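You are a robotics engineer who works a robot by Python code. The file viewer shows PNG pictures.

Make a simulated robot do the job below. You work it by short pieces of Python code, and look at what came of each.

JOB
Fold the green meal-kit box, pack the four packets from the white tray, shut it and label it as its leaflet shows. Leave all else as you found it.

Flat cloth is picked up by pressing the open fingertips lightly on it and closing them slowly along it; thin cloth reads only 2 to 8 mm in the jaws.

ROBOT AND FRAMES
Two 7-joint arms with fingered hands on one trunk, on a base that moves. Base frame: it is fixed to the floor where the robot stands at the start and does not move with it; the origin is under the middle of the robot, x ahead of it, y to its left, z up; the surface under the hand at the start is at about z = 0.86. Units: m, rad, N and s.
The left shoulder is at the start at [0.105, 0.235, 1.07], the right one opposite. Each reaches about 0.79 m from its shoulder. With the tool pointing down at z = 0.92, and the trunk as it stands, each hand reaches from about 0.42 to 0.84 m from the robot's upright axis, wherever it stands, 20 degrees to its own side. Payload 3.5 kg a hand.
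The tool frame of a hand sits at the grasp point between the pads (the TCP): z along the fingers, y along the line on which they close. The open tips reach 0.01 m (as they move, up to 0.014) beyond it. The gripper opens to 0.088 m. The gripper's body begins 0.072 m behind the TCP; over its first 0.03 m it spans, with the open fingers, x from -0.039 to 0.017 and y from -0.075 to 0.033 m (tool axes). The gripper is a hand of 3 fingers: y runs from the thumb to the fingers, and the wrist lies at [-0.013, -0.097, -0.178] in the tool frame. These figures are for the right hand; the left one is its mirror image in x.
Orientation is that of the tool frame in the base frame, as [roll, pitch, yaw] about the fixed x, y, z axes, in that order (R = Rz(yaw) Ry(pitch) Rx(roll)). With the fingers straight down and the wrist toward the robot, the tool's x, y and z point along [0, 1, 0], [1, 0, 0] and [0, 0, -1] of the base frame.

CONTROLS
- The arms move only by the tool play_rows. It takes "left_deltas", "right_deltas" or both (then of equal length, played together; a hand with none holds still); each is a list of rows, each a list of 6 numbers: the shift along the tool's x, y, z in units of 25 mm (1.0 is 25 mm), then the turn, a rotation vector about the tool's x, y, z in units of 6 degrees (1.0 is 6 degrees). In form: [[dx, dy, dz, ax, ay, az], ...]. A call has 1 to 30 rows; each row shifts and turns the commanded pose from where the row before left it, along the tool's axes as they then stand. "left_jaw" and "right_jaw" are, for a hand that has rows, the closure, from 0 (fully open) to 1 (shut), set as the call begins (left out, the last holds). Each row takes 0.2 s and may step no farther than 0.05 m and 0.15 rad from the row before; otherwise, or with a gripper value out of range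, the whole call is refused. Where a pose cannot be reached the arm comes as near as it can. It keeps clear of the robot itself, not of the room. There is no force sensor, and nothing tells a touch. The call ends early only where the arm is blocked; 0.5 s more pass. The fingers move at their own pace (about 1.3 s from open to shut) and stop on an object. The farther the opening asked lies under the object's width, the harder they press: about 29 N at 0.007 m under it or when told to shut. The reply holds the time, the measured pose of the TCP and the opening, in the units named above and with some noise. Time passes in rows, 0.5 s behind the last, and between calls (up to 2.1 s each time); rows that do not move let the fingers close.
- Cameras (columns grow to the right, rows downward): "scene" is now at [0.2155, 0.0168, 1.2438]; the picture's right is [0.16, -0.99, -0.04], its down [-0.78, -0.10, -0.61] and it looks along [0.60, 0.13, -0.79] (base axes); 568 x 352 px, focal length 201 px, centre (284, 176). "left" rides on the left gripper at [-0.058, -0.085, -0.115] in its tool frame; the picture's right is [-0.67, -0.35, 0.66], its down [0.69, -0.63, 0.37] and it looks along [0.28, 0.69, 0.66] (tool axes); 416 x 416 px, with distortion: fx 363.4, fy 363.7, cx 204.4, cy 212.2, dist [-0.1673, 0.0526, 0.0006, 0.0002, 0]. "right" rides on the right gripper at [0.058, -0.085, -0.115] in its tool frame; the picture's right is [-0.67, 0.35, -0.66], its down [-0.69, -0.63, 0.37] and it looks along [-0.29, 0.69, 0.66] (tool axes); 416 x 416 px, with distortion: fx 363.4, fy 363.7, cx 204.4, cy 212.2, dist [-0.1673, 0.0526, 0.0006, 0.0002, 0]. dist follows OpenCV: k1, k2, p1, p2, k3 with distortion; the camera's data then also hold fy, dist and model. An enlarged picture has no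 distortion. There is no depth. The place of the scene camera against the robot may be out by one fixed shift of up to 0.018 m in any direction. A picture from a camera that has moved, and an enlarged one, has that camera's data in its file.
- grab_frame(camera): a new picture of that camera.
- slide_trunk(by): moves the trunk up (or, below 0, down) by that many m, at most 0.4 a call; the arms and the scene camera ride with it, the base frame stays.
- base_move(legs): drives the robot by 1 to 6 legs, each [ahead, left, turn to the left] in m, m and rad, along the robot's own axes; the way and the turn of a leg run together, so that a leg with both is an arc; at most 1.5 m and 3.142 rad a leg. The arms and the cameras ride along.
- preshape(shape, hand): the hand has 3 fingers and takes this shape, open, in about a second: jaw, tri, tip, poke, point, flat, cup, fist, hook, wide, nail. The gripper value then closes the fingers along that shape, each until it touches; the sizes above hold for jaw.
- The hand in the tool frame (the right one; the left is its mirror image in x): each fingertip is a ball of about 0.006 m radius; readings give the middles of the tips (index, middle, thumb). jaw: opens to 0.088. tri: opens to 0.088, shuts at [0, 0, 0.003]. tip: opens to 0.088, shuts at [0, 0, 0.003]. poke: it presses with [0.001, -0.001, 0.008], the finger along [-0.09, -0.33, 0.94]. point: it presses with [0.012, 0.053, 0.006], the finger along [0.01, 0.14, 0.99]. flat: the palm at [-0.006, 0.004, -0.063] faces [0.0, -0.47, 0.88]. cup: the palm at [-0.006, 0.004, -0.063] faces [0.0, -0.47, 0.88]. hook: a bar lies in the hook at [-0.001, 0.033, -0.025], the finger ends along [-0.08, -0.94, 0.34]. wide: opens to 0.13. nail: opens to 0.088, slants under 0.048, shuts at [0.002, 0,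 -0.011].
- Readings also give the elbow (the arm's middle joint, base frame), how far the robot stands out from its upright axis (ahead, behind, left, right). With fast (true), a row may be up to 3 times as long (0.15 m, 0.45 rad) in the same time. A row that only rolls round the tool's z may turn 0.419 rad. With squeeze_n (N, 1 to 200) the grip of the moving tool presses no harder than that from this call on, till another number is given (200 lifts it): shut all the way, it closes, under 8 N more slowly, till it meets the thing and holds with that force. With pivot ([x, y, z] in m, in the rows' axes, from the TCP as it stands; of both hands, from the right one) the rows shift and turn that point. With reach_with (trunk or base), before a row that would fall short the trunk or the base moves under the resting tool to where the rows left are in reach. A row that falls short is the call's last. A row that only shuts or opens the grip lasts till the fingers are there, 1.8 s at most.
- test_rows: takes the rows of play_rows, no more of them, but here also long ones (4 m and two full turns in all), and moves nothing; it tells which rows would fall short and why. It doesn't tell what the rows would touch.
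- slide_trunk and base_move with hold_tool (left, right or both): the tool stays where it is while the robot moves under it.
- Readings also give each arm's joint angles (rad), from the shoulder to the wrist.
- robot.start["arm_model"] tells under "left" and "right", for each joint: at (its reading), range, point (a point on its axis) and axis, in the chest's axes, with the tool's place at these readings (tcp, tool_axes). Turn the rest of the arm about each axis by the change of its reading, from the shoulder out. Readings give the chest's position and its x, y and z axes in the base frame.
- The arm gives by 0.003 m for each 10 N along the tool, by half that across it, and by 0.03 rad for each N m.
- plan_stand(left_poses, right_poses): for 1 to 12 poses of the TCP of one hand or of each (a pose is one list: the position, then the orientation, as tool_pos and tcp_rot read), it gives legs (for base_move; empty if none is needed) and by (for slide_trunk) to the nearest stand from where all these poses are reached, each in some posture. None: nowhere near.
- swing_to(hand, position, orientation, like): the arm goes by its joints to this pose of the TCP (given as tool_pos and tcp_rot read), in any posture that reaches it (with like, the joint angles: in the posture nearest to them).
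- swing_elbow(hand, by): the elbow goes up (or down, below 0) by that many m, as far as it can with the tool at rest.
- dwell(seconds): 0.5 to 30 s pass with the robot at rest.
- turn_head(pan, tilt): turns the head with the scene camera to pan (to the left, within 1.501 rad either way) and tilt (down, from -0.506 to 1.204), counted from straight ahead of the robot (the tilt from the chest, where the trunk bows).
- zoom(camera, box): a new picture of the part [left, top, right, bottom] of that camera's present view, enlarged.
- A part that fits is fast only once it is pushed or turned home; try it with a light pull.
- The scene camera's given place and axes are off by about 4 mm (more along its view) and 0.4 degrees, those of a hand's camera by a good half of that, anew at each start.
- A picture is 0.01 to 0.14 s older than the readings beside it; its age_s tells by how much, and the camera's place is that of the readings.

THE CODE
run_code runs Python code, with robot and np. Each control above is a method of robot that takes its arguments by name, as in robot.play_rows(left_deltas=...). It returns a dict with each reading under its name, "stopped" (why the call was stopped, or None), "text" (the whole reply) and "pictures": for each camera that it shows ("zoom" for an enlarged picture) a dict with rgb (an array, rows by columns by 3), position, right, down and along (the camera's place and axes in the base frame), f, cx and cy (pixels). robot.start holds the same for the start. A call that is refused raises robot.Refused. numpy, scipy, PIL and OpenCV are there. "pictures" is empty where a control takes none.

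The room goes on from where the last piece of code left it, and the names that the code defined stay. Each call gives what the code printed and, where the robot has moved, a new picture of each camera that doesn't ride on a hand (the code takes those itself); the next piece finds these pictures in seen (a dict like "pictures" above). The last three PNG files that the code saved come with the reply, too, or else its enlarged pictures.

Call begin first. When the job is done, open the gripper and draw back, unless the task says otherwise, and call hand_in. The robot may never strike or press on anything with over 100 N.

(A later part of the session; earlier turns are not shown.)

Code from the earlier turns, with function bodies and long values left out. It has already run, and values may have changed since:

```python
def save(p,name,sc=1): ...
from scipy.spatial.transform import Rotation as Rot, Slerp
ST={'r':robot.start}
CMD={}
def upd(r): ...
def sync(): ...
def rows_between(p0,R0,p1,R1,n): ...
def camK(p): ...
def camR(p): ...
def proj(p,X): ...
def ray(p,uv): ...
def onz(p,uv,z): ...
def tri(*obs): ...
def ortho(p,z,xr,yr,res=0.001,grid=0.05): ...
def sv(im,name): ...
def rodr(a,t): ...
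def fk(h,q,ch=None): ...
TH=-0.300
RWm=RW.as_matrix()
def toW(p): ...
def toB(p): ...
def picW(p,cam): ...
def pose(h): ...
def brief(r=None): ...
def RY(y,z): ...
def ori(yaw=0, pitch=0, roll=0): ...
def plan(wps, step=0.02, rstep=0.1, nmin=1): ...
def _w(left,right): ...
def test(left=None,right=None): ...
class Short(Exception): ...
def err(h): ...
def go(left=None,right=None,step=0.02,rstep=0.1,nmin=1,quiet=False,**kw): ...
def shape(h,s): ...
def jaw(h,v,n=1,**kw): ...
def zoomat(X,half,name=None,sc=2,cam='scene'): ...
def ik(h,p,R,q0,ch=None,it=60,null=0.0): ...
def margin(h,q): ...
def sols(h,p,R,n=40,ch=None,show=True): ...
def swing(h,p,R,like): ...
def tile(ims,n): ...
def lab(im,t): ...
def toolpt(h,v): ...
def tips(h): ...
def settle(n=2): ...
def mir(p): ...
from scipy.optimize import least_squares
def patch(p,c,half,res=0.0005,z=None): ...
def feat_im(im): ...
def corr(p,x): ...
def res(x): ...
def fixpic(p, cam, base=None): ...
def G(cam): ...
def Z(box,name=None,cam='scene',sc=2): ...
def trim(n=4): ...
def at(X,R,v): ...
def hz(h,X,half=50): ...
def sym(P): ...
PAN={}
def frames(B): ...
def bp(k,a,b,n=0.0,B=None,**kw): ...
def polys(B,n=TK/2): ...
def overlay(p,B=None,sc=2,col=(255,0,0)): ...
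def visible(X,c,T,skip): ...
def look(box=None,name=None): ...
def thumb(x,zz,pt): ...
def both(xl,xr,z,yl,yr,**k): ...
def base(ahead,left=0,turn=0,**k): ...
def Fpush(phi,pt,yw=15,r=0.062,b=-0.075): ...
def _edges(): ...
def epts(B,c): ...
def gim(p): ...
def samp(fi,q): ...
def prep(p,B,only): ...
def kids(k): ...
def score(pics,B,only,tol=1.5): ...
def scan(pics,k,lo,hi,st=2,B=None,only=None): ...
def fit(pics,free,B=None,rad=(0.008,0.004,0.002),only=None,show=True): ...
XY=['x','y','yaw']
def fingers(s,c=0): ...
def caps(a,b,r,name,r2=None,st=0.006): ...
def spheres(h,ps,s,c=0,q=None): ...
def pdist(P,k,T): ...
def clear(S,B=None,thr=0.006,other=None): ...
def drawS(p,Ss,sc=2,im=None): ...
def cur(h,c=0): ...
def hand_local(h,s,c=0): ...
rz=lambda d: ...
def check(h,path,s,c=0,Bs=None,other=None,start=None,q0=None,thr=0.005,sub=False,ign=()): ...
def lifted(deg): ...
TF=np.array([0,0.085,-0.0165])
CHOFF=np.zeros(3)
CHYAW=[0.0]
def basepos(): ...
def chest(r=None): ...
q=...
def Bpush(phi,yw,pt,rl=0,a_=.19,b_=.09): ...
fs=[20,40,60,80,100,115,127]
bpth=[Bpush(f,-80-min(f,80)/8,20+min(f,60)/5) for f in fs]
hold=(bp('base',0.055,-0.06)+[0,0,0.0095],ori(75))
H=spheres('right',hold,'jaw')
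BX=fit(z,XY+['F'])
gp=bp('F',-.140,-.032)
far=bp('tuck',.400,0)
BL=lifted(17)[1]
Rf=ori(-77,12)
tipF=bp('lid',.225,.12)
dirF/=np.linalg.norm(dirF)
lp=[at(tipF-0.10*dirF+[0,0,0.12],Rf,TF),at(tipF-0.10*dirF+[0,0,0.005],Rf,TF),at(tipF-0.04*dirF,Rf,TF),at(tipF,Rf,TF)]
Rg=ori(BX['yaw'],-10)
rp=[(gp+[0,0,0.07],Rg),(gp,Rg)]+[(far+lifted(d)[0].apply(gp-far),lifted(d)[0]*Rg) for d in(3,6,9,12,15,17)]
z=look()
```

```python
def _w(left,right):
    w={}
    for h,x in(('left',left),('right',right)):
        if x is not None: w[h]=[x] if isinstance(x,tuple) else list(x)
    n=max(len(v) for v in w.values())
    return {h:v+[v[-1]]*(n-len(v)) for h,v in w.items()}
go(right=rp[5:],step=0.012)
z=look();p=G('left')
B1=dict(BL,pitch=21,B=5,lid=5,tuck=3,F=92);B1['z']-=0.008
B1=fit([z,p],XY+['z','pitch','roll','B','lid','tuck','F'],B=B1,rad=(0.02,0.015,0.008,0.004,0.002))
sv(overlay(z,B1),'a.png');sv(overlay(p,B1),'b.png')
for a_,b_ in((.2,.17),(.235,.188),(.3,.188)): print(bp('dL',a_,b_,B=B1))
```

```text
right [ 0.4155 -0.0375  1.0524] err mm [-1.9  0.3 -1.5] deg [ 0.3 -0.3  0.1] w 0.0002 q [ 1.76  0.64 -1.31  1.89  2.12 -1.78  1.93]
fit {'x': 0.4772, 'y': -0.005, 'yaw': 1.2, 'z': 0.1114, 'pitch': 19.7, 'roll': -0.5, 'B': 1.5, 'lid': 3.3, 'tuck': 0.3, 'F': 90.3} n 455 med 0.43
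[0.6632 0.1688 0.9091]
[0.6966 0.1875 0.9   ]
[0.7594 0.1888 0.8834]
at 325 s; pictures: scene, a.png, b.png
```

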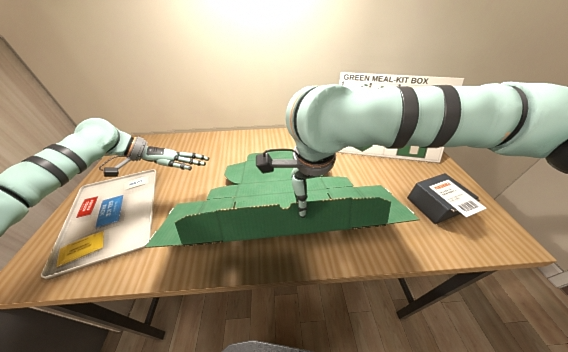

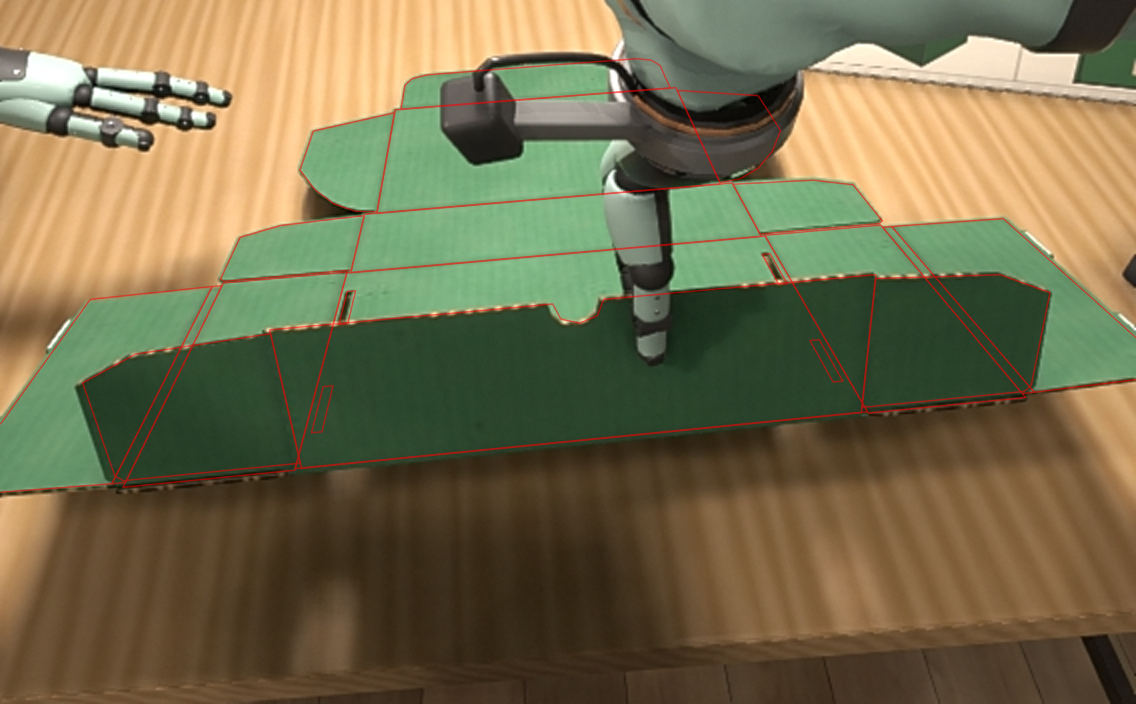

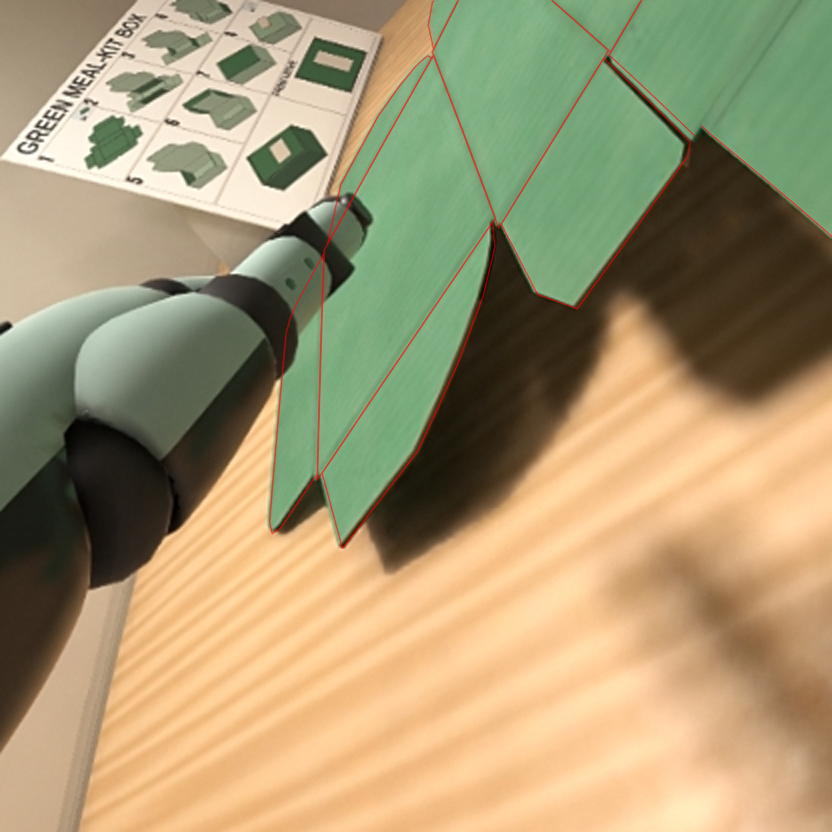

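```python
Rf=ori(-77,15);tipF=bp('lid',.215,.122);tipF[2]=0.870;dirF=Rf.apply([0,1,0])*[1,1,0];dirF/=np.linalg.norm(dirF)
lp=[at(tipF-0.10*dirF+[0,0,0.005],Rf,TF),at(tipF-0.04*dirF,Rf,TF),at(tipF,Rf,TF)]
check('left',lp,'flat',0,B1,sub=True)
go(left=lp[0]);go(left=lp[1:],step=0.008)
z=look();save(z,'a.png',2)
B2=dict(BX,pitch=-9,z=0.014)
dn=[rp[k] for k in(6,5,4,3,2)]
go(right=dn,step=0.01)
z=look();p=G('left');save(z,'b.png',2);save(p,'c.png',2)
```

```text
l 0 ok m 0.35 q4 0.98 {}
l 1 ok m 0.45 q4 1.01 {'idx3:table': 3, 'mid3:table': 5}
l 2 ok m 0.52 q4 1.01 {'mid1:dL': -1, 'idx3:table': 3, 'mid3:table': 5}
left [0.635  0.2941 0.8382] err mm [ 1.5 -2.   1.1] deg [ 0.2 -0.  -0.3] w 0.0001 q [ 0.61  1.02 -0.55  1.    2.52 -1.34 -1.17]
left [0.6594 0.1955 0.8325] err mm [ 3.4 -3.2  0.4] deg [ 0.1  0.  -0.1] w 0.0001 q [ 0.74  0.89 -0.66  1.03  2.35 -1.17 -1.06]
right [ 0.3822 -0.0412  0.9404] err mm [-1.9 -2.5 -0.1] deg [-0.1 -0.1 -0.1] w 0.0002 q [ 1.54  0.58 -1.49  2.17  1.52 -1.74  2.27]
at 333 s; pictures: scene, a.png, b.png, c.png
```

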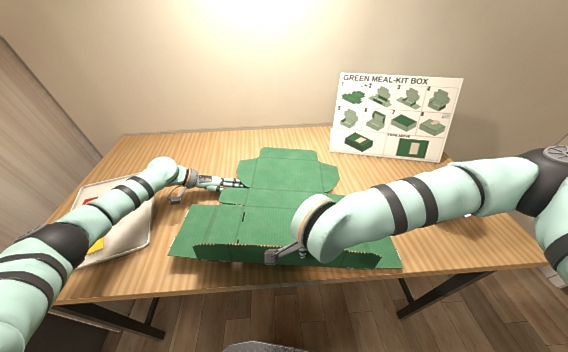

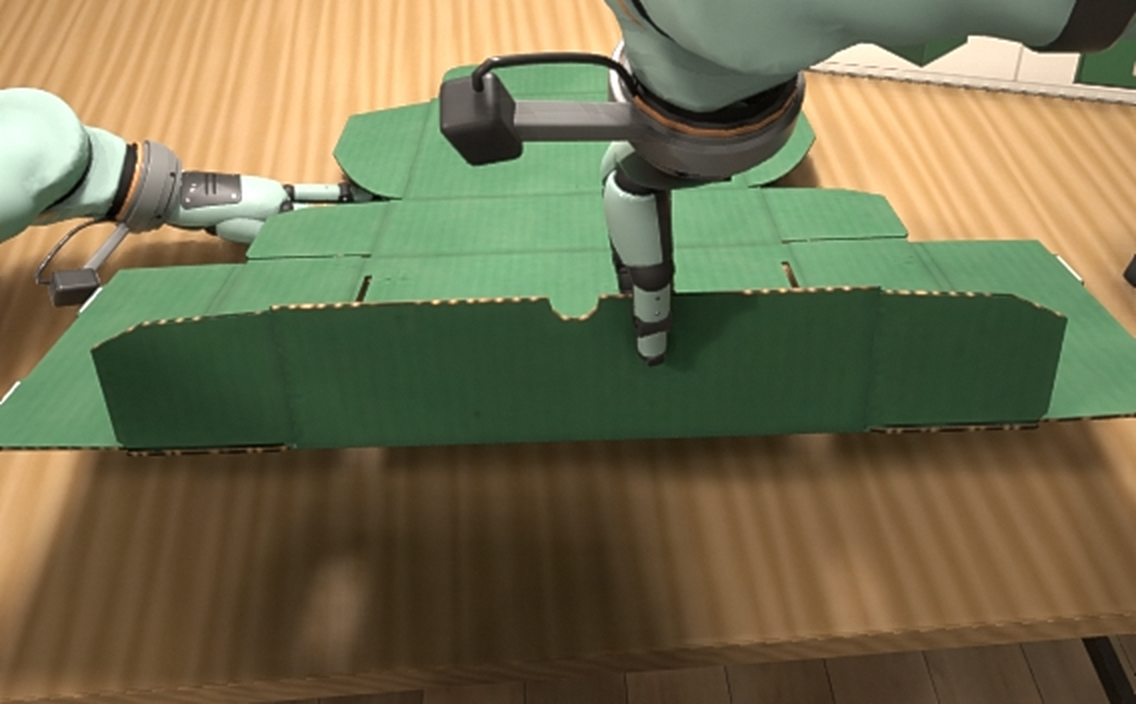

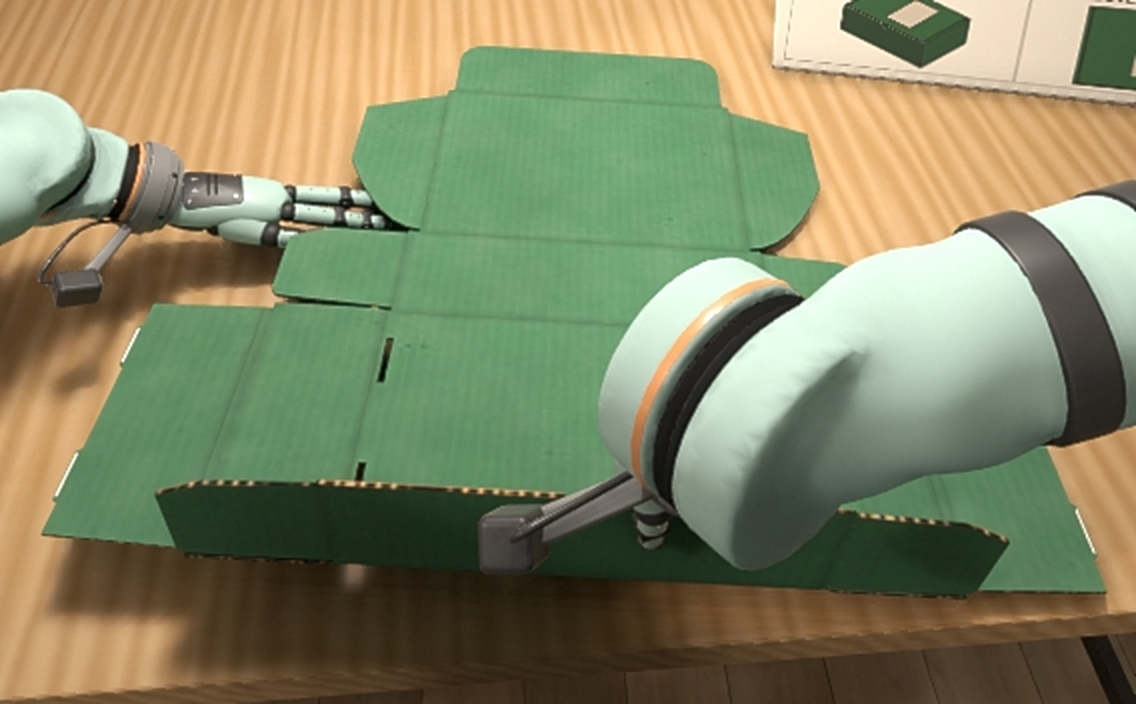

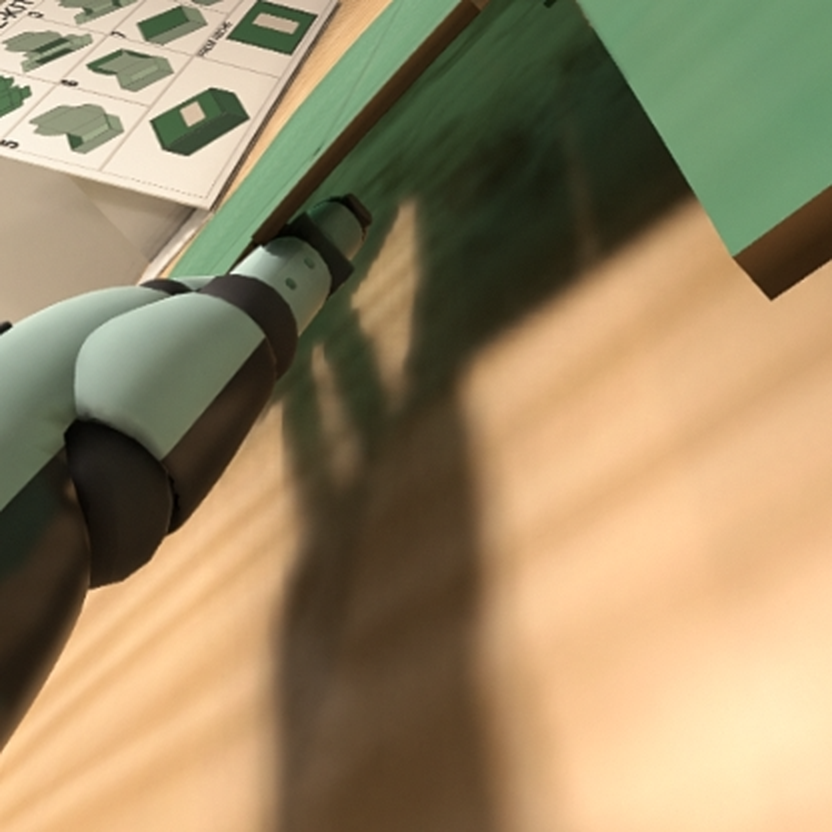

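```python
go(right=(rp[1][0]+[-0.004,0,0.004],rp[1][1]),step=0.008)
z=look([130,130,450,300])
def manual(p,pts,free,B=None,sc=2):
    B=dict(B or BX);x0=np.array([B[k] for k in free]);s=np.array([0.001 if k in('x','y','z') else 0.5 for k in free])
    def rs(x):
        B2=dict(B);B2.update(zip(free,x0+x*s));return np.r_[np.concatenate([proj(q[4] if len(q)>4 else p,bp(q[0],q[1],q[2],0,B2))[0]-np.array(q[3])/sc for q in pts]),x*0.01]
    o_=least_squares(rs,np.zeros(len(free)));B.update(zip(free,[float(v) for v in x0+o_.x*s]));print('manual',{k:round(B[k],4 if k in('x','y','z') else 1) for k in free},'rms',np.sqrt((o_.fun**2).mean()).round(2));return B
save(z,'a.png',2)
```

```text
right [ 0.3761 -0.0393  0.9188] err mm [-0.5 -0.5 -0.5] deg [ 0.1  0.1 -0.1] w 0.0002 q [ 1.49  0.56 -1.54  2.2   1.39 -1.76  2.33]
at 334 s; pictures: scene, a.png
```

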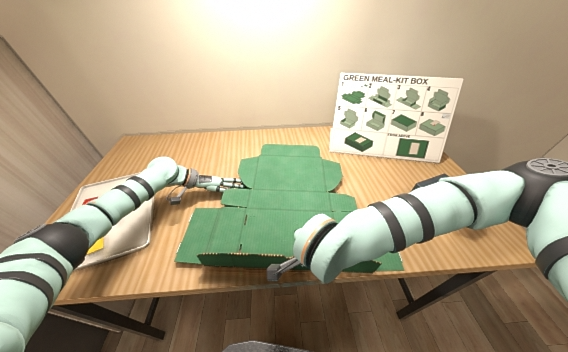

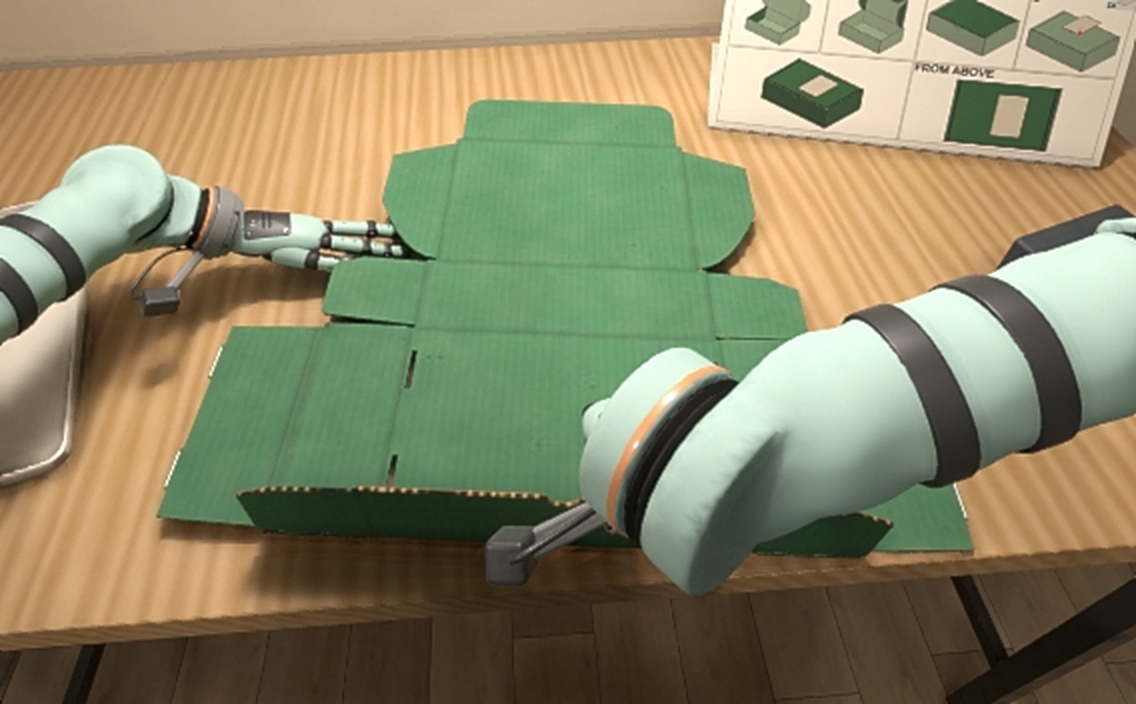

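```python
B2=manual(z,[('IL',-.0815,.289,(158,517)),('IL',.0815,.289,(233,326)),('IR',-.0815,-.289,(973,549)),('lid',.33,.1225,(459,140)),('lid',.33,-.1225,(679,148)),('dR',.301,-.188,(746,168)),('dL',.301,.188,(394,155)),('eFL',-.144,.213,(238,493)),('eFR',-.144,-.213,(892,521)),('eBL',.089,.21,(326,315))],XY+['z','pitch','roll','B','lid','F'])
B2=fit(z,XY+['z','pitch','roll','B','lid','F','dL','eBL','SL','SR'],B=B2,rad=(0.006,0.003,0.002));sv(overlay(z,B2),'a.png')
print(clear(cur('left'),B2))
```

```text
manual {'x': 0.4652, 'y': -0.015, 'yaw': -6.4, 'z': 0.0123, 'pitch': -4.1, 'roll': 1.4, 'B': 3.3, 'lid': -7.9, 'F': 93.2} rms 0.6
fit {'x': 0.4645, 'y': -0.014, 'yaw': -6.4, 'z': 0.0068, 'pitch': -2.2, 'roll': 1.8, 'B': 1.0, 'lid': 0.1, 'F': 91.0, 'dL': -0.1, 'eBL': 10.7, 'SL': -0.1, 'SR': 3.4} n 360 med 0.24
{'th2:eBL': -3, 'th3:eBL': -1, 'idx2:dL': 6, 'idx3:dL': 4, 'mid2:dL': -5, 'mid3:dL': -3, 'idx3:table': 4, 'mid3:table': 5}
at 334 s; pictures: a.png
```

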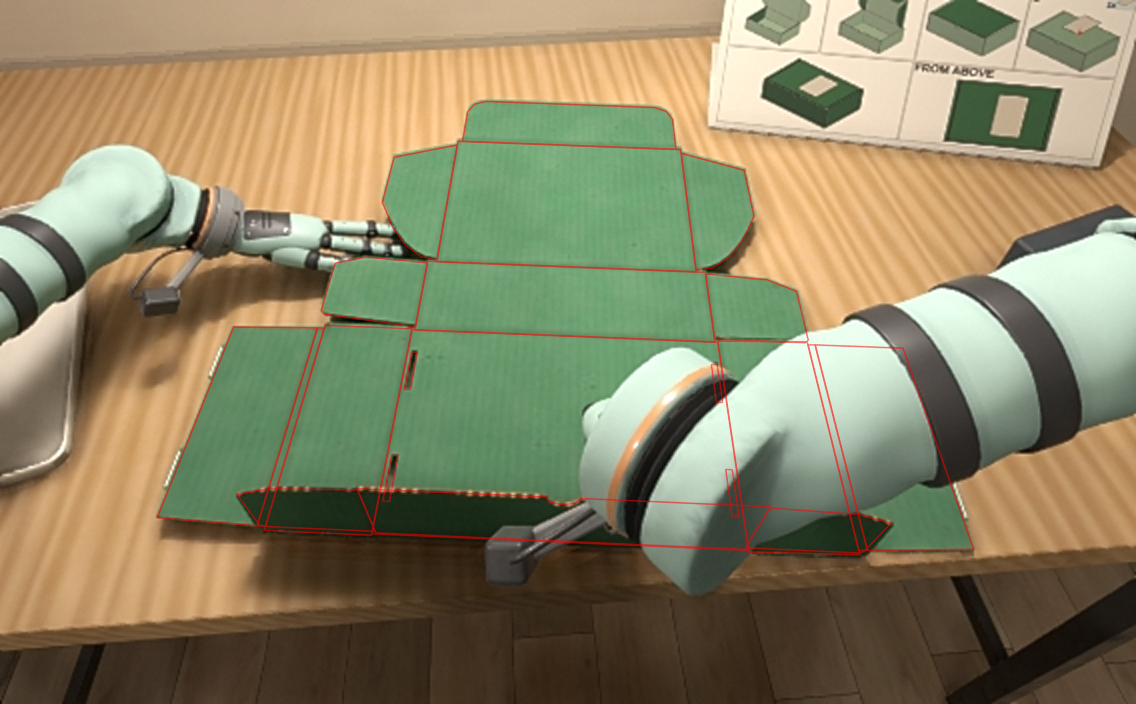

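```python
jaw('right',0.4);go(right=(pose('right')[0]+[0,0,0.07],None),right_jaw=0)
z=look([130,130,450,300]);B2=fit(z,XY+['z','pitch','roll','B','lid','F','dL','eBL','SR'],B=B2,rad=(0.01,0.005,0.003,0.002))
BX=dict(BX,x=B2['x'],y=B2['y'],yaw=B2['yaw'])
hp=bp('base',0.04,0.0);Rh=ori(BX['yaw']+72)
hpath=[(np.array([hp[0]-0.02,hp[1]-0.02,1.0]),ori(40)),(np.array([hp[0],hp[1],0.91]),Rh),(np.array([hp[0],hp[1],0.865]),Rh)]
check('right',hpath,'jaw',0,B2,other=cur('left'),sub=True);print(test(right=hpath));sv(overlay(z,B2),'a.png')
```

```text
right jaw 0.4 [[0.0052, 0.0332, 0.0036], [-0.0096, 0.0325, 0.0027], [0.0008, -0.0328, 0.003]] 0.0518
right [ 0.3723 -0.0403  0.9902] err mm [-3.6 -0.9  1.5] deg [ 0.1  0.1 -0.1] w 0.0848 q [ 1.66  0.63 -1.44  2.27  1.64 -1.79  2.35]
fit {'x': 0.4635, 'y': -0.0149, 'yaw': -6.5, 'z': 0.0112, 'pitch': 0.6, 'roll': 3.8, 'B': -0.6, 'lid': 2.0, 'F': 90.6, 'dL': 1.3, 'eBL': 8.0, 'SR': 3.2} n 330 med 0.31
r 0 ok m 0.58 q4 1.93 {}
r 1 ok m 0.92 q4 1.59 {}
r 2 ok m 0.90 q4 1.52 {'idx2:base': -7, 'idx3:base': -6, 'mid2:base': -7, 'mid3:base': -6, 'th2:base': 2, 'th3:base': -6, 'idx3:table': -3, 'mid3:table': -4, 'th3:table': -2}
every row is in reach
right fingertips at the last pose, as now bent (base frame): [[0.632, 0.061, 0.863], [0.646, 0.054, 0.862], [0.572, -0.015, 0.865]]
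at 338 s; pictures: scene, a.png
```

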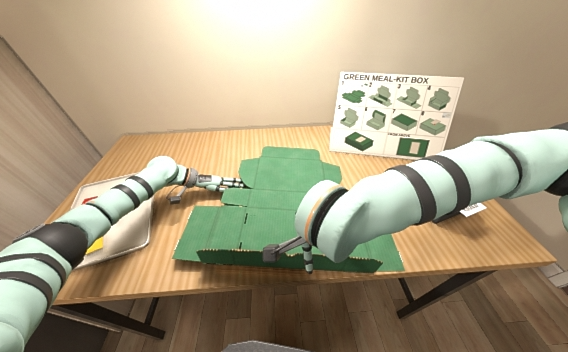

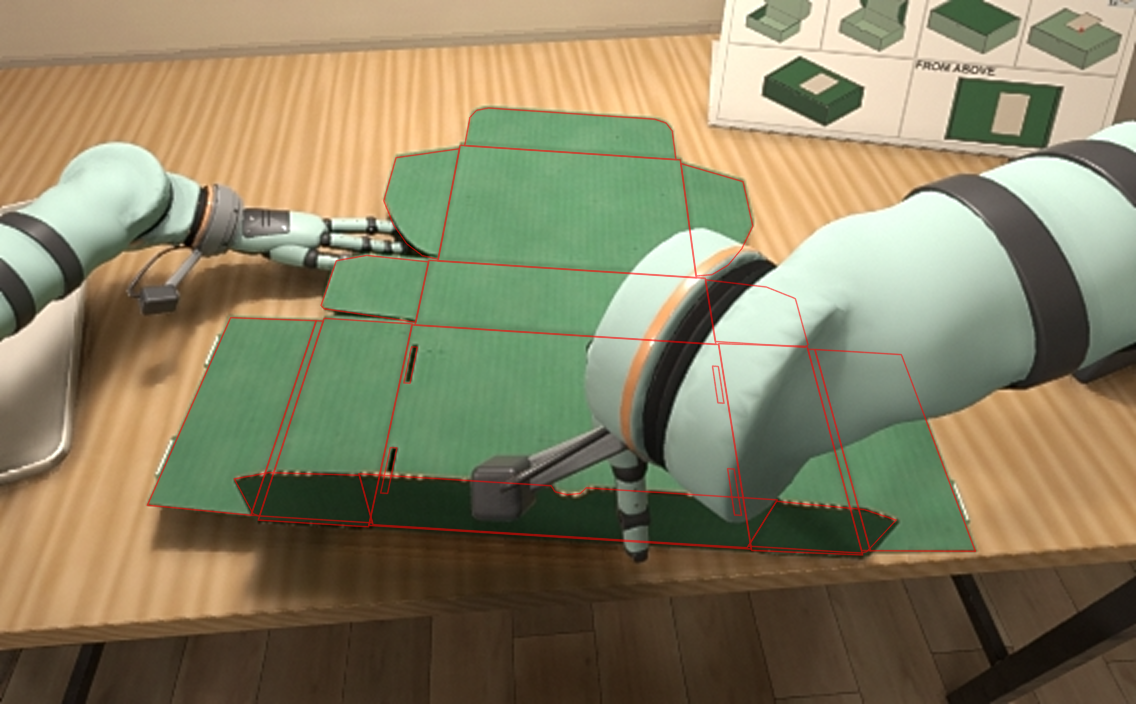

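```python
go(right=hpath[:2]);go(right=hpath[2],step=0.005)
z=look([130,130,450,300]);B2=fit(z,XY+['B','lid','F','dL','eBL'],B=dict(B2,z=0,pitch=0,roll=0,SR=0,B=8,lid=0,dL=8,F=94),rad=(0.015,0.008,0.004,0.002));sv(overlay(z,B2),'a.png')
print(clear(cur('left'),B2),tips('left'))
```

```text
right [ 0.5028 -0.0217  0.9112] err mm [-0.5 -2.3  1.2] deg [ 0.1 -0.1  0.2] w 0.0848 q [ 1.24  0.56 -1.2   1.62  1.61 -1.04  0.15]
right [ 0.503  -0.0207  0.8707] err mm [-0.3 -1.3  5.7] deg [ 0.9 -0.5 -0. ] w 0.0842 q [ 1.16  0.52 -1.22  1.56  1.53 -0.97  0.09]
fit {'x': 0.4625, 'y': -0.0207, 'yaw': -6.6, 'B': 5.4, 'lid': 1.1, 'F': 90.9, 'dL': 6.2, 'eBL': 18.4} n 419 med 0.47
{'th2:eBL': -1, 'th3:eBL': -2, 'idx3:dL': 2, 'mid2:dL': -5, 'mid3:dL': -4, 'idx3:table': 3, 'mid3:table': 4} [[0.6663 0.1245 0.8683]
 [0.6861 0.118  0.8702]
 [0.6339 0.1528 0.8821]]
at 343 s; pictures: scene, a.png
```

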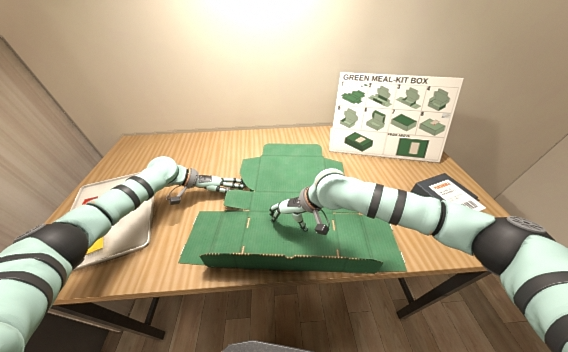

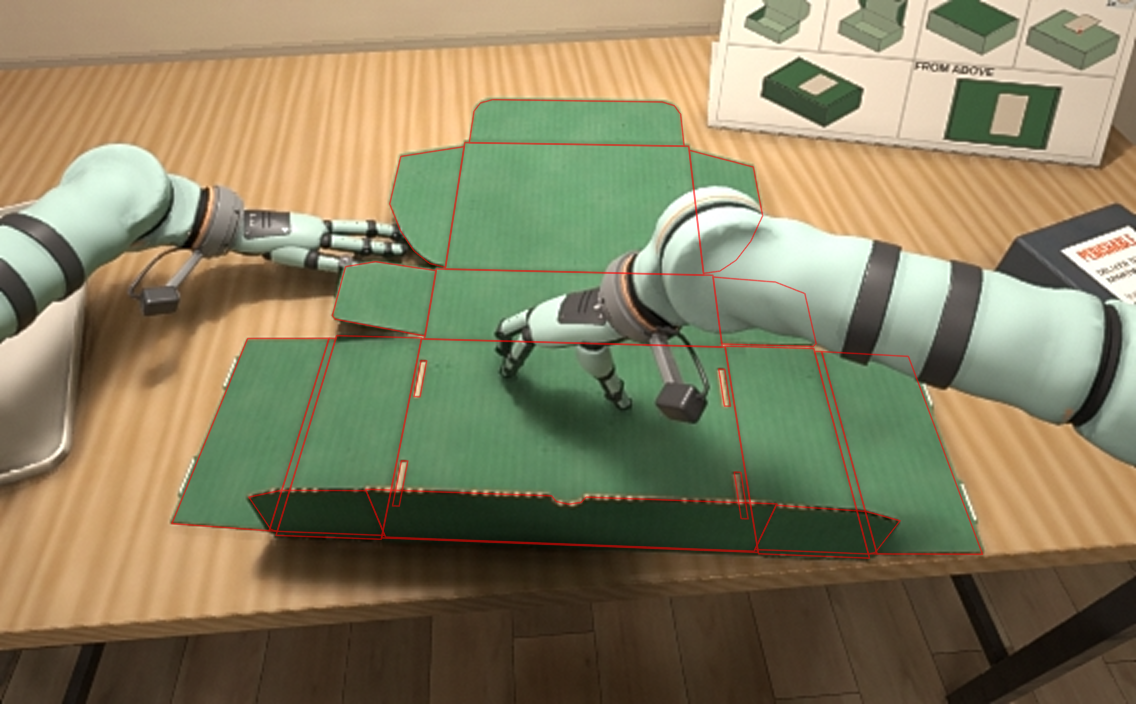

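```python
t0=CMD['left'][0]+CMD['left'][1].apply(TF)
Rf2=ori(-82,20)
lp=[at(t0+[0.005,-0.02,0.001],Rf,TF),at(t0+[0.008,-0.035,0.008],ori(-80,18),TF),at(t0+[0.01,-0.05,0.018],Rf2,TF)]
check('left',lp,'flat',0,dict(B2,B=15,dL=15),other=cur('right'),ign=(':dL',':eBL',':lid'))
go(left=lp,step=0.005)
z=look([130,110,450,300]);B2=scan(z,'B',0,35,B=B2);B2=fit(z,XY+['B','lid','F','dL','eBL'],B=B2,rad=(0.015,0.008,0.004,0.002));sv(overlay(z,B2),'a.png')
print(clear(cur('left'),B2),tips('left'))
```

```text
l 0 ok m 0.53 q4 0.99 {'idx3:table': 4}
l 1 ok m 0.47 q4 0.87 {}
l 2 ok m 0.43 q4 0.80 {}
left [0.6755 0.1448 0.8433] err mm [ 2.3 -1.6 -0.1] deg [ 0.3 -0.2 -0.1] w 0.0001 q [ 0.85  0.74 -0.63  0.83  2.41 -1.29 -1.15]
scan B 10.0 score 1.36 med 0.16
fit {'x': 0.4612, 'y': -0.0173, 'yaw': -7.1, 'B': 12.6, 'lid': -1.7, 'F': 92.0, 'dL': 2.4, 'eBL': -6.3} n 66 med 1.0
{'idx2:lid': 3, 'idx3:lid': -6, 'mid2:lid': -2, 'mid3:lid': -6, 'idx2:dL': -2, 'idx3:dL': -5, 'mid1:dL': 6, 'mid2:dL': -4, 'mid3:dL': -5} [[0.6755 0.0768 0.8854]
 [0.6951 0.0687 0.8867]
 [0.6446 0.109  0.8956]]
at 346 s; pictures: scene, a.png
```

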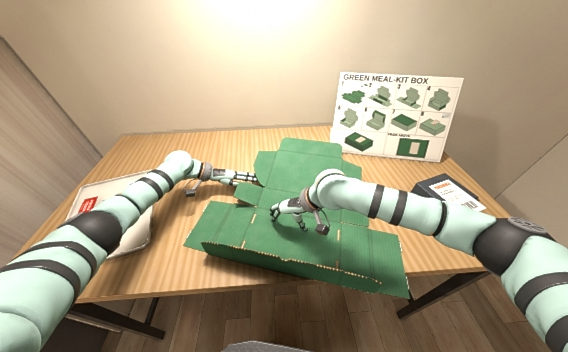

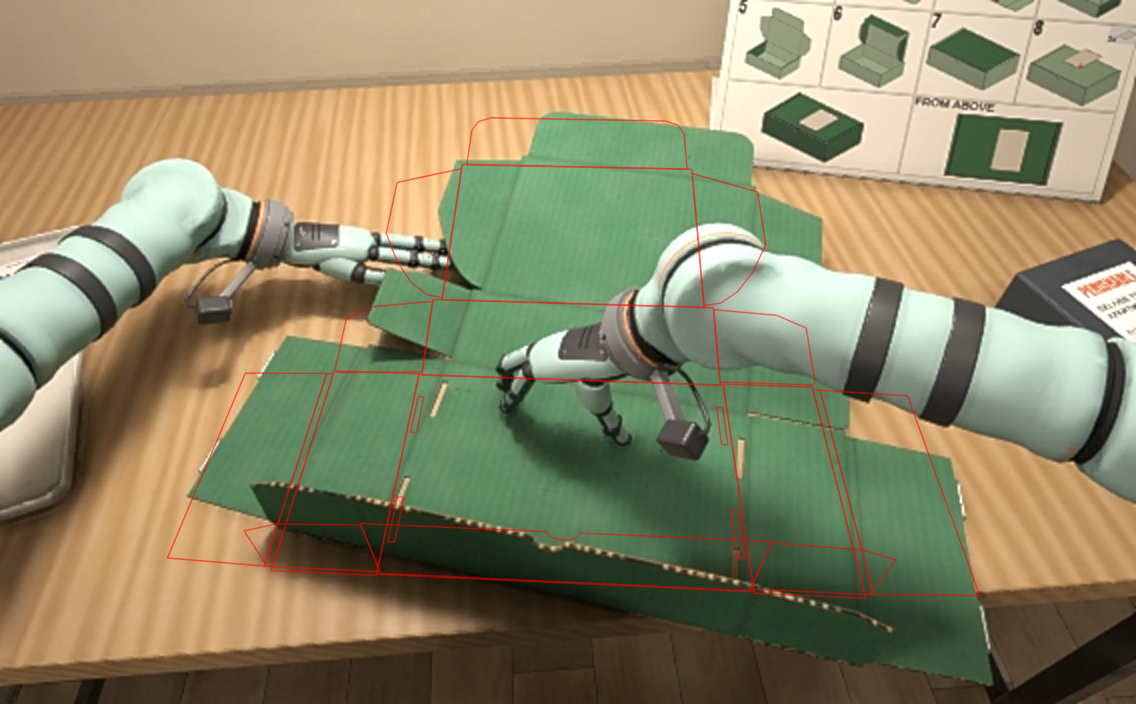

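```python
B2=manual(z,[('IL',-.0815,.289,(188,495)),('IL',.0815,.289,(288,336)),('IR',-.0815,-.289,(992,684)),('IR',.0815,-.289,(952,458)),('dR',.301,-.188,(821,219)),('dL',.301,.188,(456,161)),('lid',.33,.1225,(523,158)),('eFL',-.144,.213,(252,485)),('eFR',-.144,-.213,(893,630)),('eBL',.089,.21,(367,318))],XY+['B','lid','F','dL','eBL'],B=B2)
B2=fit(z,XY+['B','lid','F','dL','eBL'],B=B2,rad=(0.005,0.003,0.002));sv(overlay(z,B2),'a.png')
print(clear(cur('left'),B2),tips('right'))
def loc(k,X,B=None):
    R,o_=frames(B or BX)[k];return (np.array(X)-o_)@R
print(loc('dL',tips('left'),B2),loc('base',tips('right'),B2))
def about(ps,k,d,B=None,frac=1.0):
    # turn a pose about the hinge of panel k by d degrees
    B=B or BX;par,hp_,ax,_=PAN[k];R,o_=frames(B)[par];c=R@np.array([*hp_,0])+o_;D=Rot.from_rotvec(np.radians(d)*(R@np.array([*ax,0.])))
    return (c+D.apply(ps[0]-c),D*ps[1])
ds=[10,20,30,40,50,58]
lp=[about(CMD['left'],'B',d,B2) for d in ds]
check('left',lp,'flat',0,[dict(B2,B=B2['B']+d) for d in ds],other=cur('right'),ign=(':dL',':eBL',':lid'));print(test(left=lp))
print(clear(cur('right'),dict(B2,B=70)))
```

```text
manual {'x': 0.4559, 'y': -0.0221, 'yaw': -17.3, 'B': 5.3, 'lid': 10.7, 'F': 91.6, 'dL': 15.5, 'eBL': 29.8} rms 0.7
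fit {'x': 0.4545, 'y': -0.0223, 'yaw': -17.3, 'B': 9.9, 'lid': 3.1, 'F': 91.2, 'dL': 14.5, 'eBL': 28.0} n 441 med 0.5
{'th2:eBL': -2, 'th3:eBL': -5, 'idx3:dL': -4, 'mid2:dL': -7, 'mid3:dL': -6} [[ 0.5188  0.0254  0.8695]
 [ 0.5329  0.0212  0.8697]
 [ 0.483  -0.0654  0.8693]]
[[ 0.1846  0.1606 -0.0038]
 [ 0.2055  0.1578 -0.0068]
 [ 0.1488  0.1861  0.0089]] [[ 0.0472  0.0647  0.008 ]
 [ 0.0619  0.0649  0.0082]
 [ 0.04   -0.0327  0.0078]]
l 0 ok m 0.48 q4 0.98 {}
l 1 ok m 0.49 q4 1.11 {}
l 2 ok m 0.49 q4 1.20 {}
l 3 ok m 0.47 q4 1.27 {}
l 4 ok m 0.43 q4 1.31 {'cam:table': -7}
l 5 ok m 0.38 q4 1.33 {'cam:table': -18, 'forearm:tray': -1}
every row is in reach
left fingertips at the last pose, as now bent (base frame): [[0.746, 0.101, 0.954], [0.753, 0.095, 0.972], [0.734, 0.137, 0.926]]
{'idx3:base': 1, 'mid3:base': 0, 'th3:base': 0, 'idx3:table': 4, 'mid3:table': 3, 'th3:table': 3}
at 346 s; pictures: scene, a.png
```

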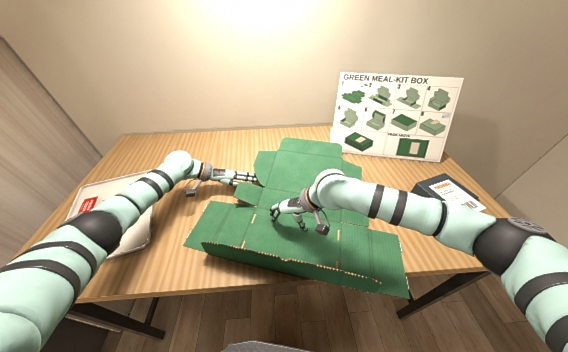

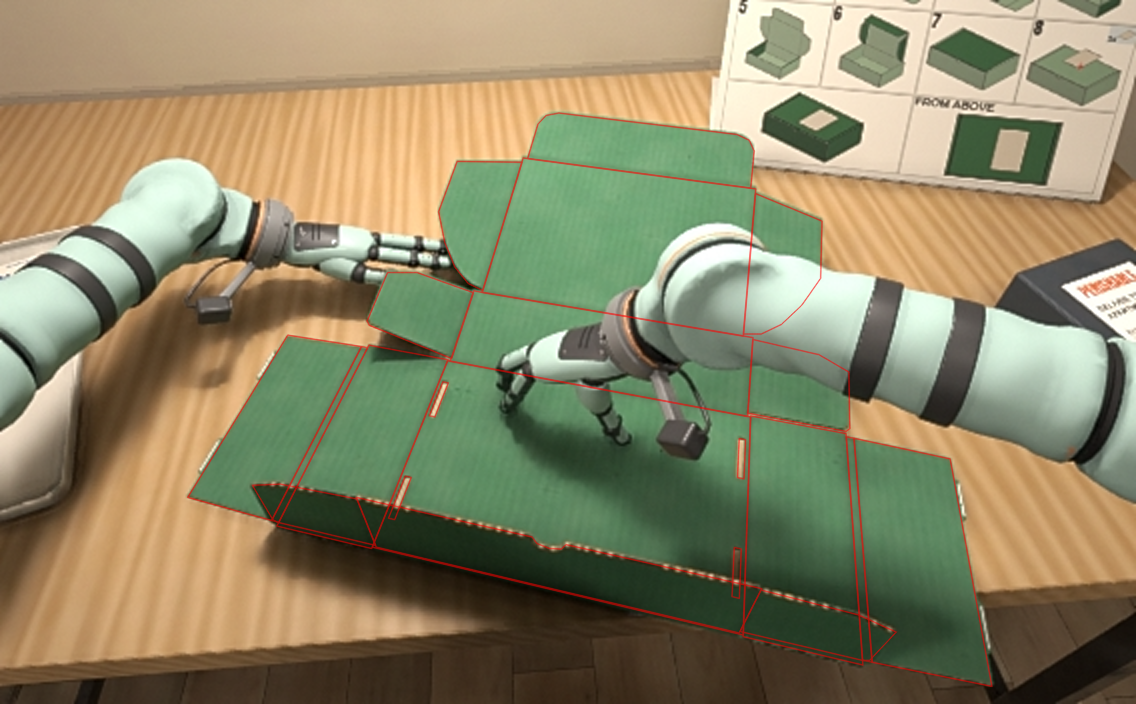

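```python
go(right=(CMD['right'][0]+[0,0,-0.002],CMD['right'][1]*Rot.from_euler('x',0,degrees=True)))
t0=CMD['left'][0]+CMD['left'][1].apply(TF);ea=rz(B2['yaw'])[:,0];eb=rz(B2['yaw'])[:,1]
lp=[at(t0+ea*0.008+[0,0,0.012],ori(-84,26),TF),at(t0+ea*0.02+[0,0,0.018],ori(-86,30),TF),at(t0+ea*0.035-eb*0.008+[0,0,0.022],ori(-88,32),TF)]
check('left',lp,'flat',0,dict(B2,B=15,dL=15),other=cur('right'),ign=(':dL',':eBL',':lid'),thr=0.015);print(test(left=lp))
```

```text
right [ 0.5028 -0.0218  0.8714] err mm [-0.5 -2.4  8.4] deg [ 1.2 -0.7 -0.1] w 0.0844 q [ 1.16  0.52 -1.22  1.55  1.53 -0.96  0.08]
l 0 ok m 0.32 q4 0.54 {}
l 1 IKERR 0.015 m 0.06 q4 0.10 {}
l 2 IKERR 0.044 m 0.04 q4 0.50 {}
left hand would fall short: row 2, 3 (row 2: the arm is stretched; short by 0.008 m and 0.035 rad; the last pose is in reach with the trunk moved by -0.15 m; with reach_with the robot looks for a place from which the rows are in reach)
left fingertips at the last pose, as now bent (base frame): [[0.823, 0.039, 0.915], [0.839, 0.026, 0.915], [0.812, 0.081, 0.911]]
at 347 s; pictures: scene
```

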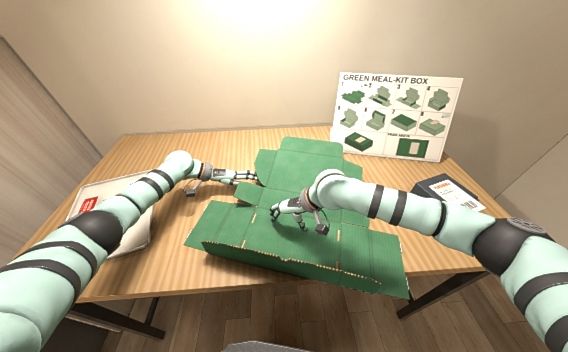

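```python
go(right=(CMD['right'][0]+[0,0,0.003],None))
r=upd(robot.slide_trunk(by=-0.08,hold_tool='both'));print(r['stopped'],chest()[0],toW(r['left_elbow']),toW(r['right_elbow']))
print(trim(3))
upd(robot.turn_head(pan=0.15,tilt=0.62))
z=look([100,60,480,320]);B2=fit(z,XY+['B','lid','F','dL','eBL'],B=B2,rad=(0.008,0.005,0.003,0.002));sv(overlay(z,B2),'a.png')
check('left',lp,'flat',0,dict(B2,B=15,dL=15),other=cur('right'),ign=(':dL',':eBL',':lid'),thr=0.015);print(test(left=lp))
```

```text
right [ 0.5027 -0.0205  0.8719] err mm [-0.6 -1.1  5.9] deg [ 1.1 -0.6 -0.2] w 0.0847 q [ 1.16  0.52 -1.22  1.56  1.53 -0.96  0.09]
None [0.0748 0.0204 1.1113] [0.4018 0.415  1.0001] [ 0.3315 -0.3693  1.0426]
{'left': array([ 1.8428, -2.8148,  0.1766,  0.0638, -0.2611, -0.0931]), 'right': array([-0.9027, -0.9192,  5.4667,  0.9457, -0.4937, -0.0194])}
fit {'x': 0.4534, 'y': -0.0221, 'yaw': -18.3, 'B': 8.3, 'lid': 3.6, 'F': 91.3, 'dL': 22.1, 'eBL': 29.3} n 444 med 0.45
l 0 ok m 0.33 q4 1.14 {}
l 1 ok m 0.24 q4 0.96 {}
l 2 ok m 0.19 q4 0.77 {}
every row is in reach
left fingertips at the last pose, as now bent (base frame): [[0.824, 0.038, 0.911], [0.84, 0.023, 0.912], [0.816, 0.078, 0.91]]
at 354 s; pictures: scene, a.png
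```

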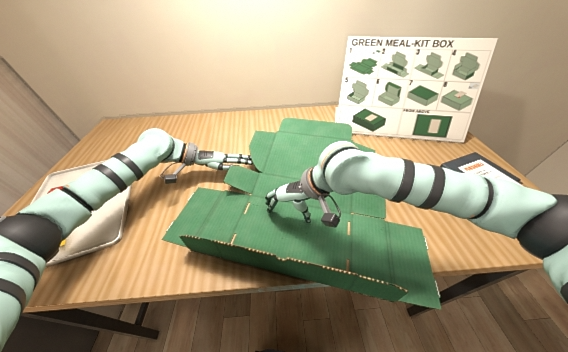

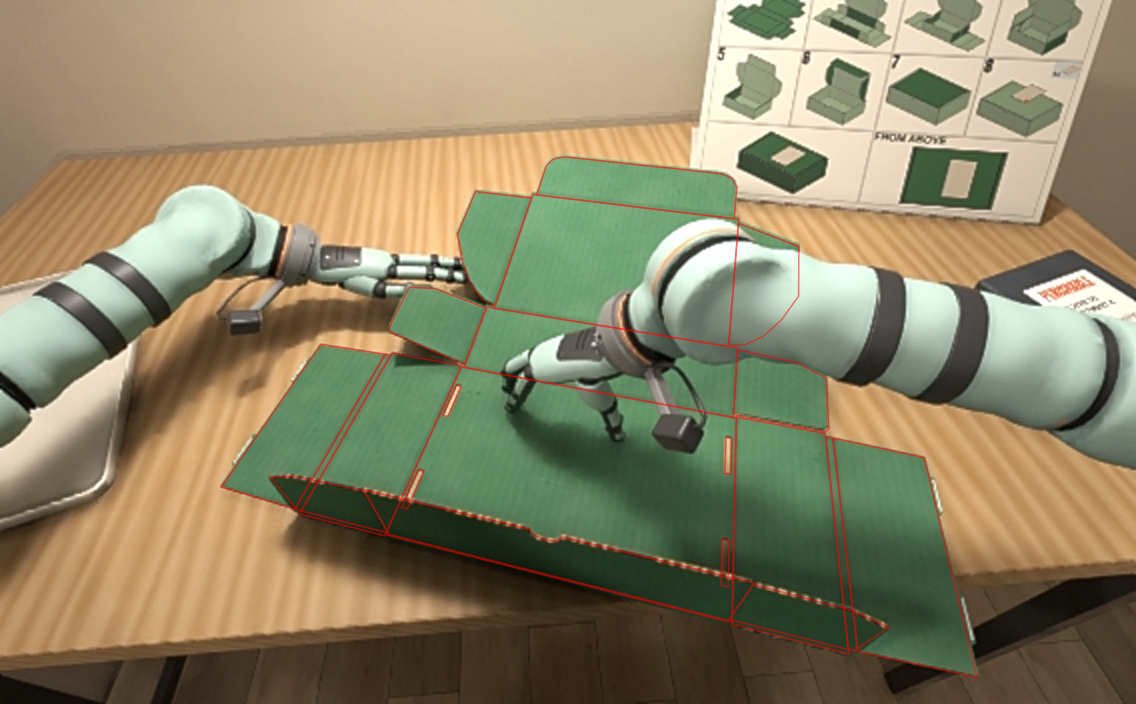

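```python
z1=zoomat(tips('left')[1],30,'a.png');p=G('left');sv(overlay(p,B2),'b.png');save(G('right'),'c.png',2)
```

```text
at 357 s; pictures: a.png, b.png, c.png
```

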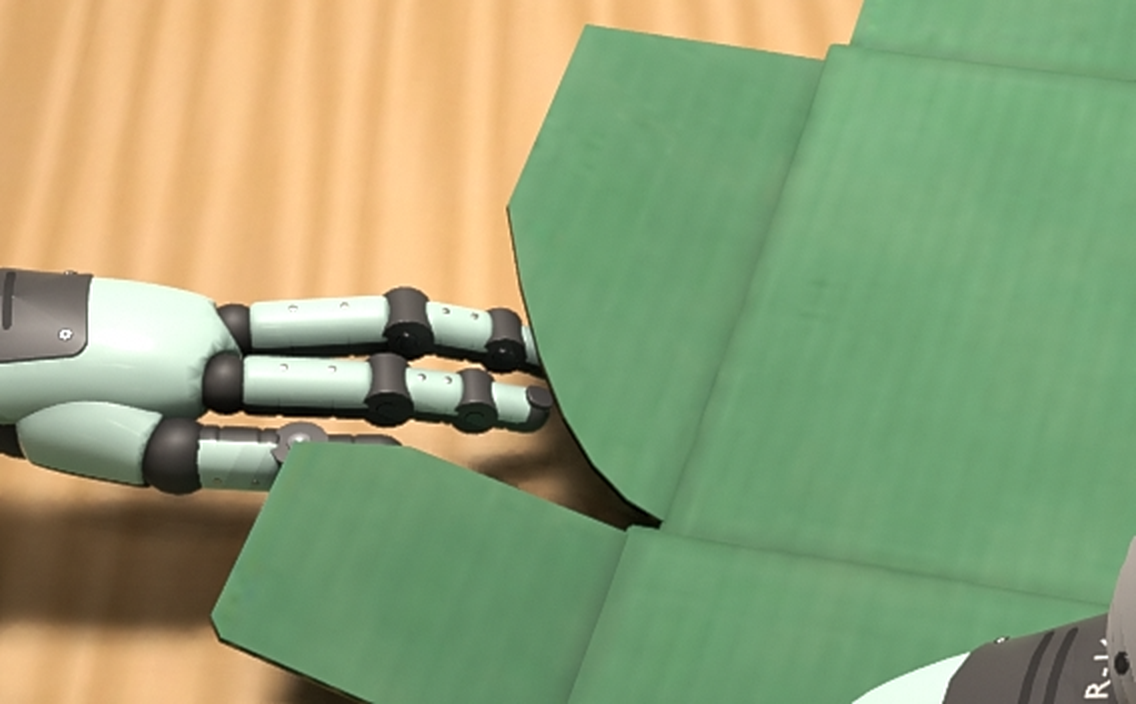

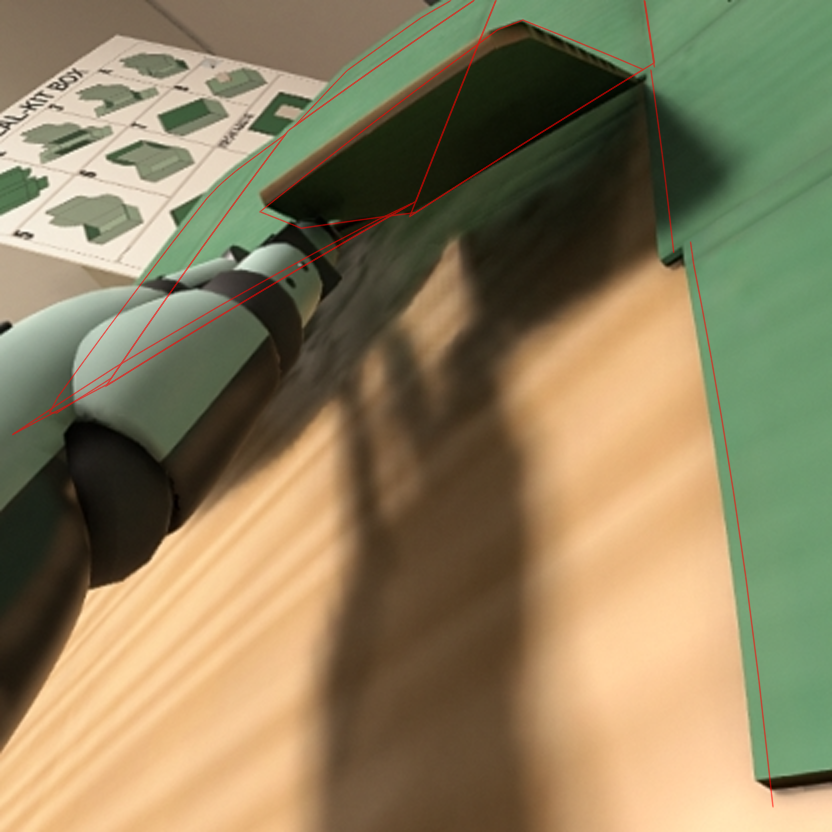

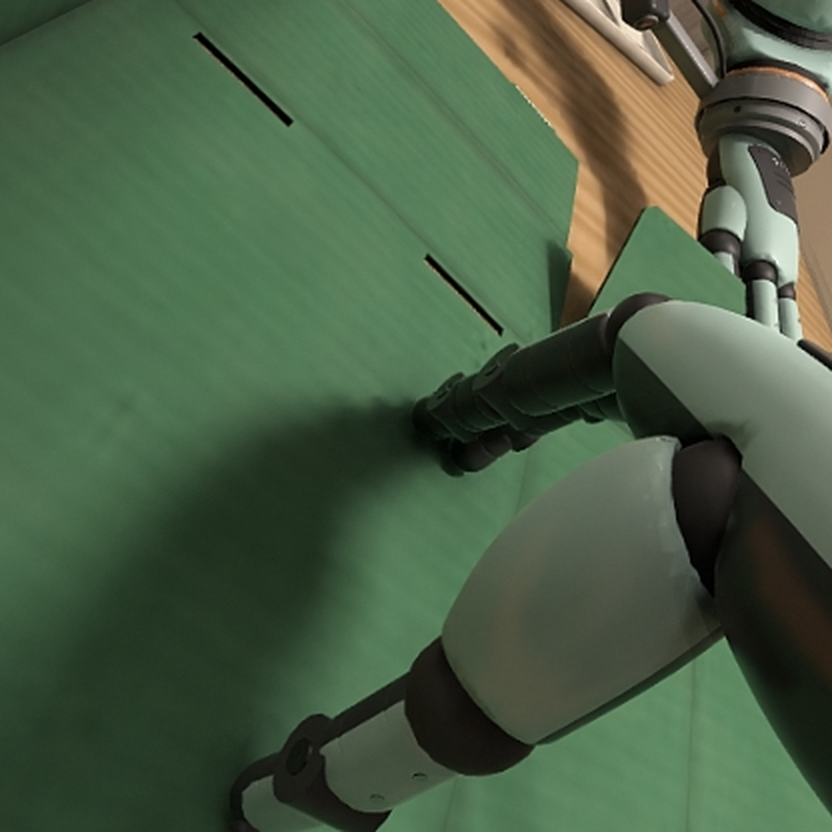

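```python
go(right=(CMD['right'][0]+[0,0,-0.002],None),quiet=True)
go(left=lp[:2],step=0.005,rstep=0.05)
BOX=[150,70,450,320]
z=look(BOX);B2=fit(z,XY+['B','lid','F','dL','eBL'],B=dict(B2,B=14,eBL=15),rad=(0.02,0.01,0.005,0.002));sv(overlay(z,B2),'a.png')
z1=zoomat(tips('left')[1],30,'b.png');print(loc('lid',tips('left'),B2))
```

```text
left [0.6998 0.1297 0.85  ] err mm [ 1.8 -2.4  0.8] deg [-0.1 -0.2 -0.4] w 0.0001 q [ 0.92  0.84 -0.47  0.99  2.55 -1.44 -1.02]
fit {'x': 0.4542, 'y': -0.0219, 'yaw': -19.3, 'B': 9.1, 'lid': 3.1, 'F': 91.3, 'dL': 34.1, 'eBL': 17.5} n 448 med 0.44
[[0.2036 0.1651 0.0289]
 [0.2241 0.166  0.0228]
 [0.167  0.192  0.0341]]
at 363 s; pictures: scene, a.png, b.png
```

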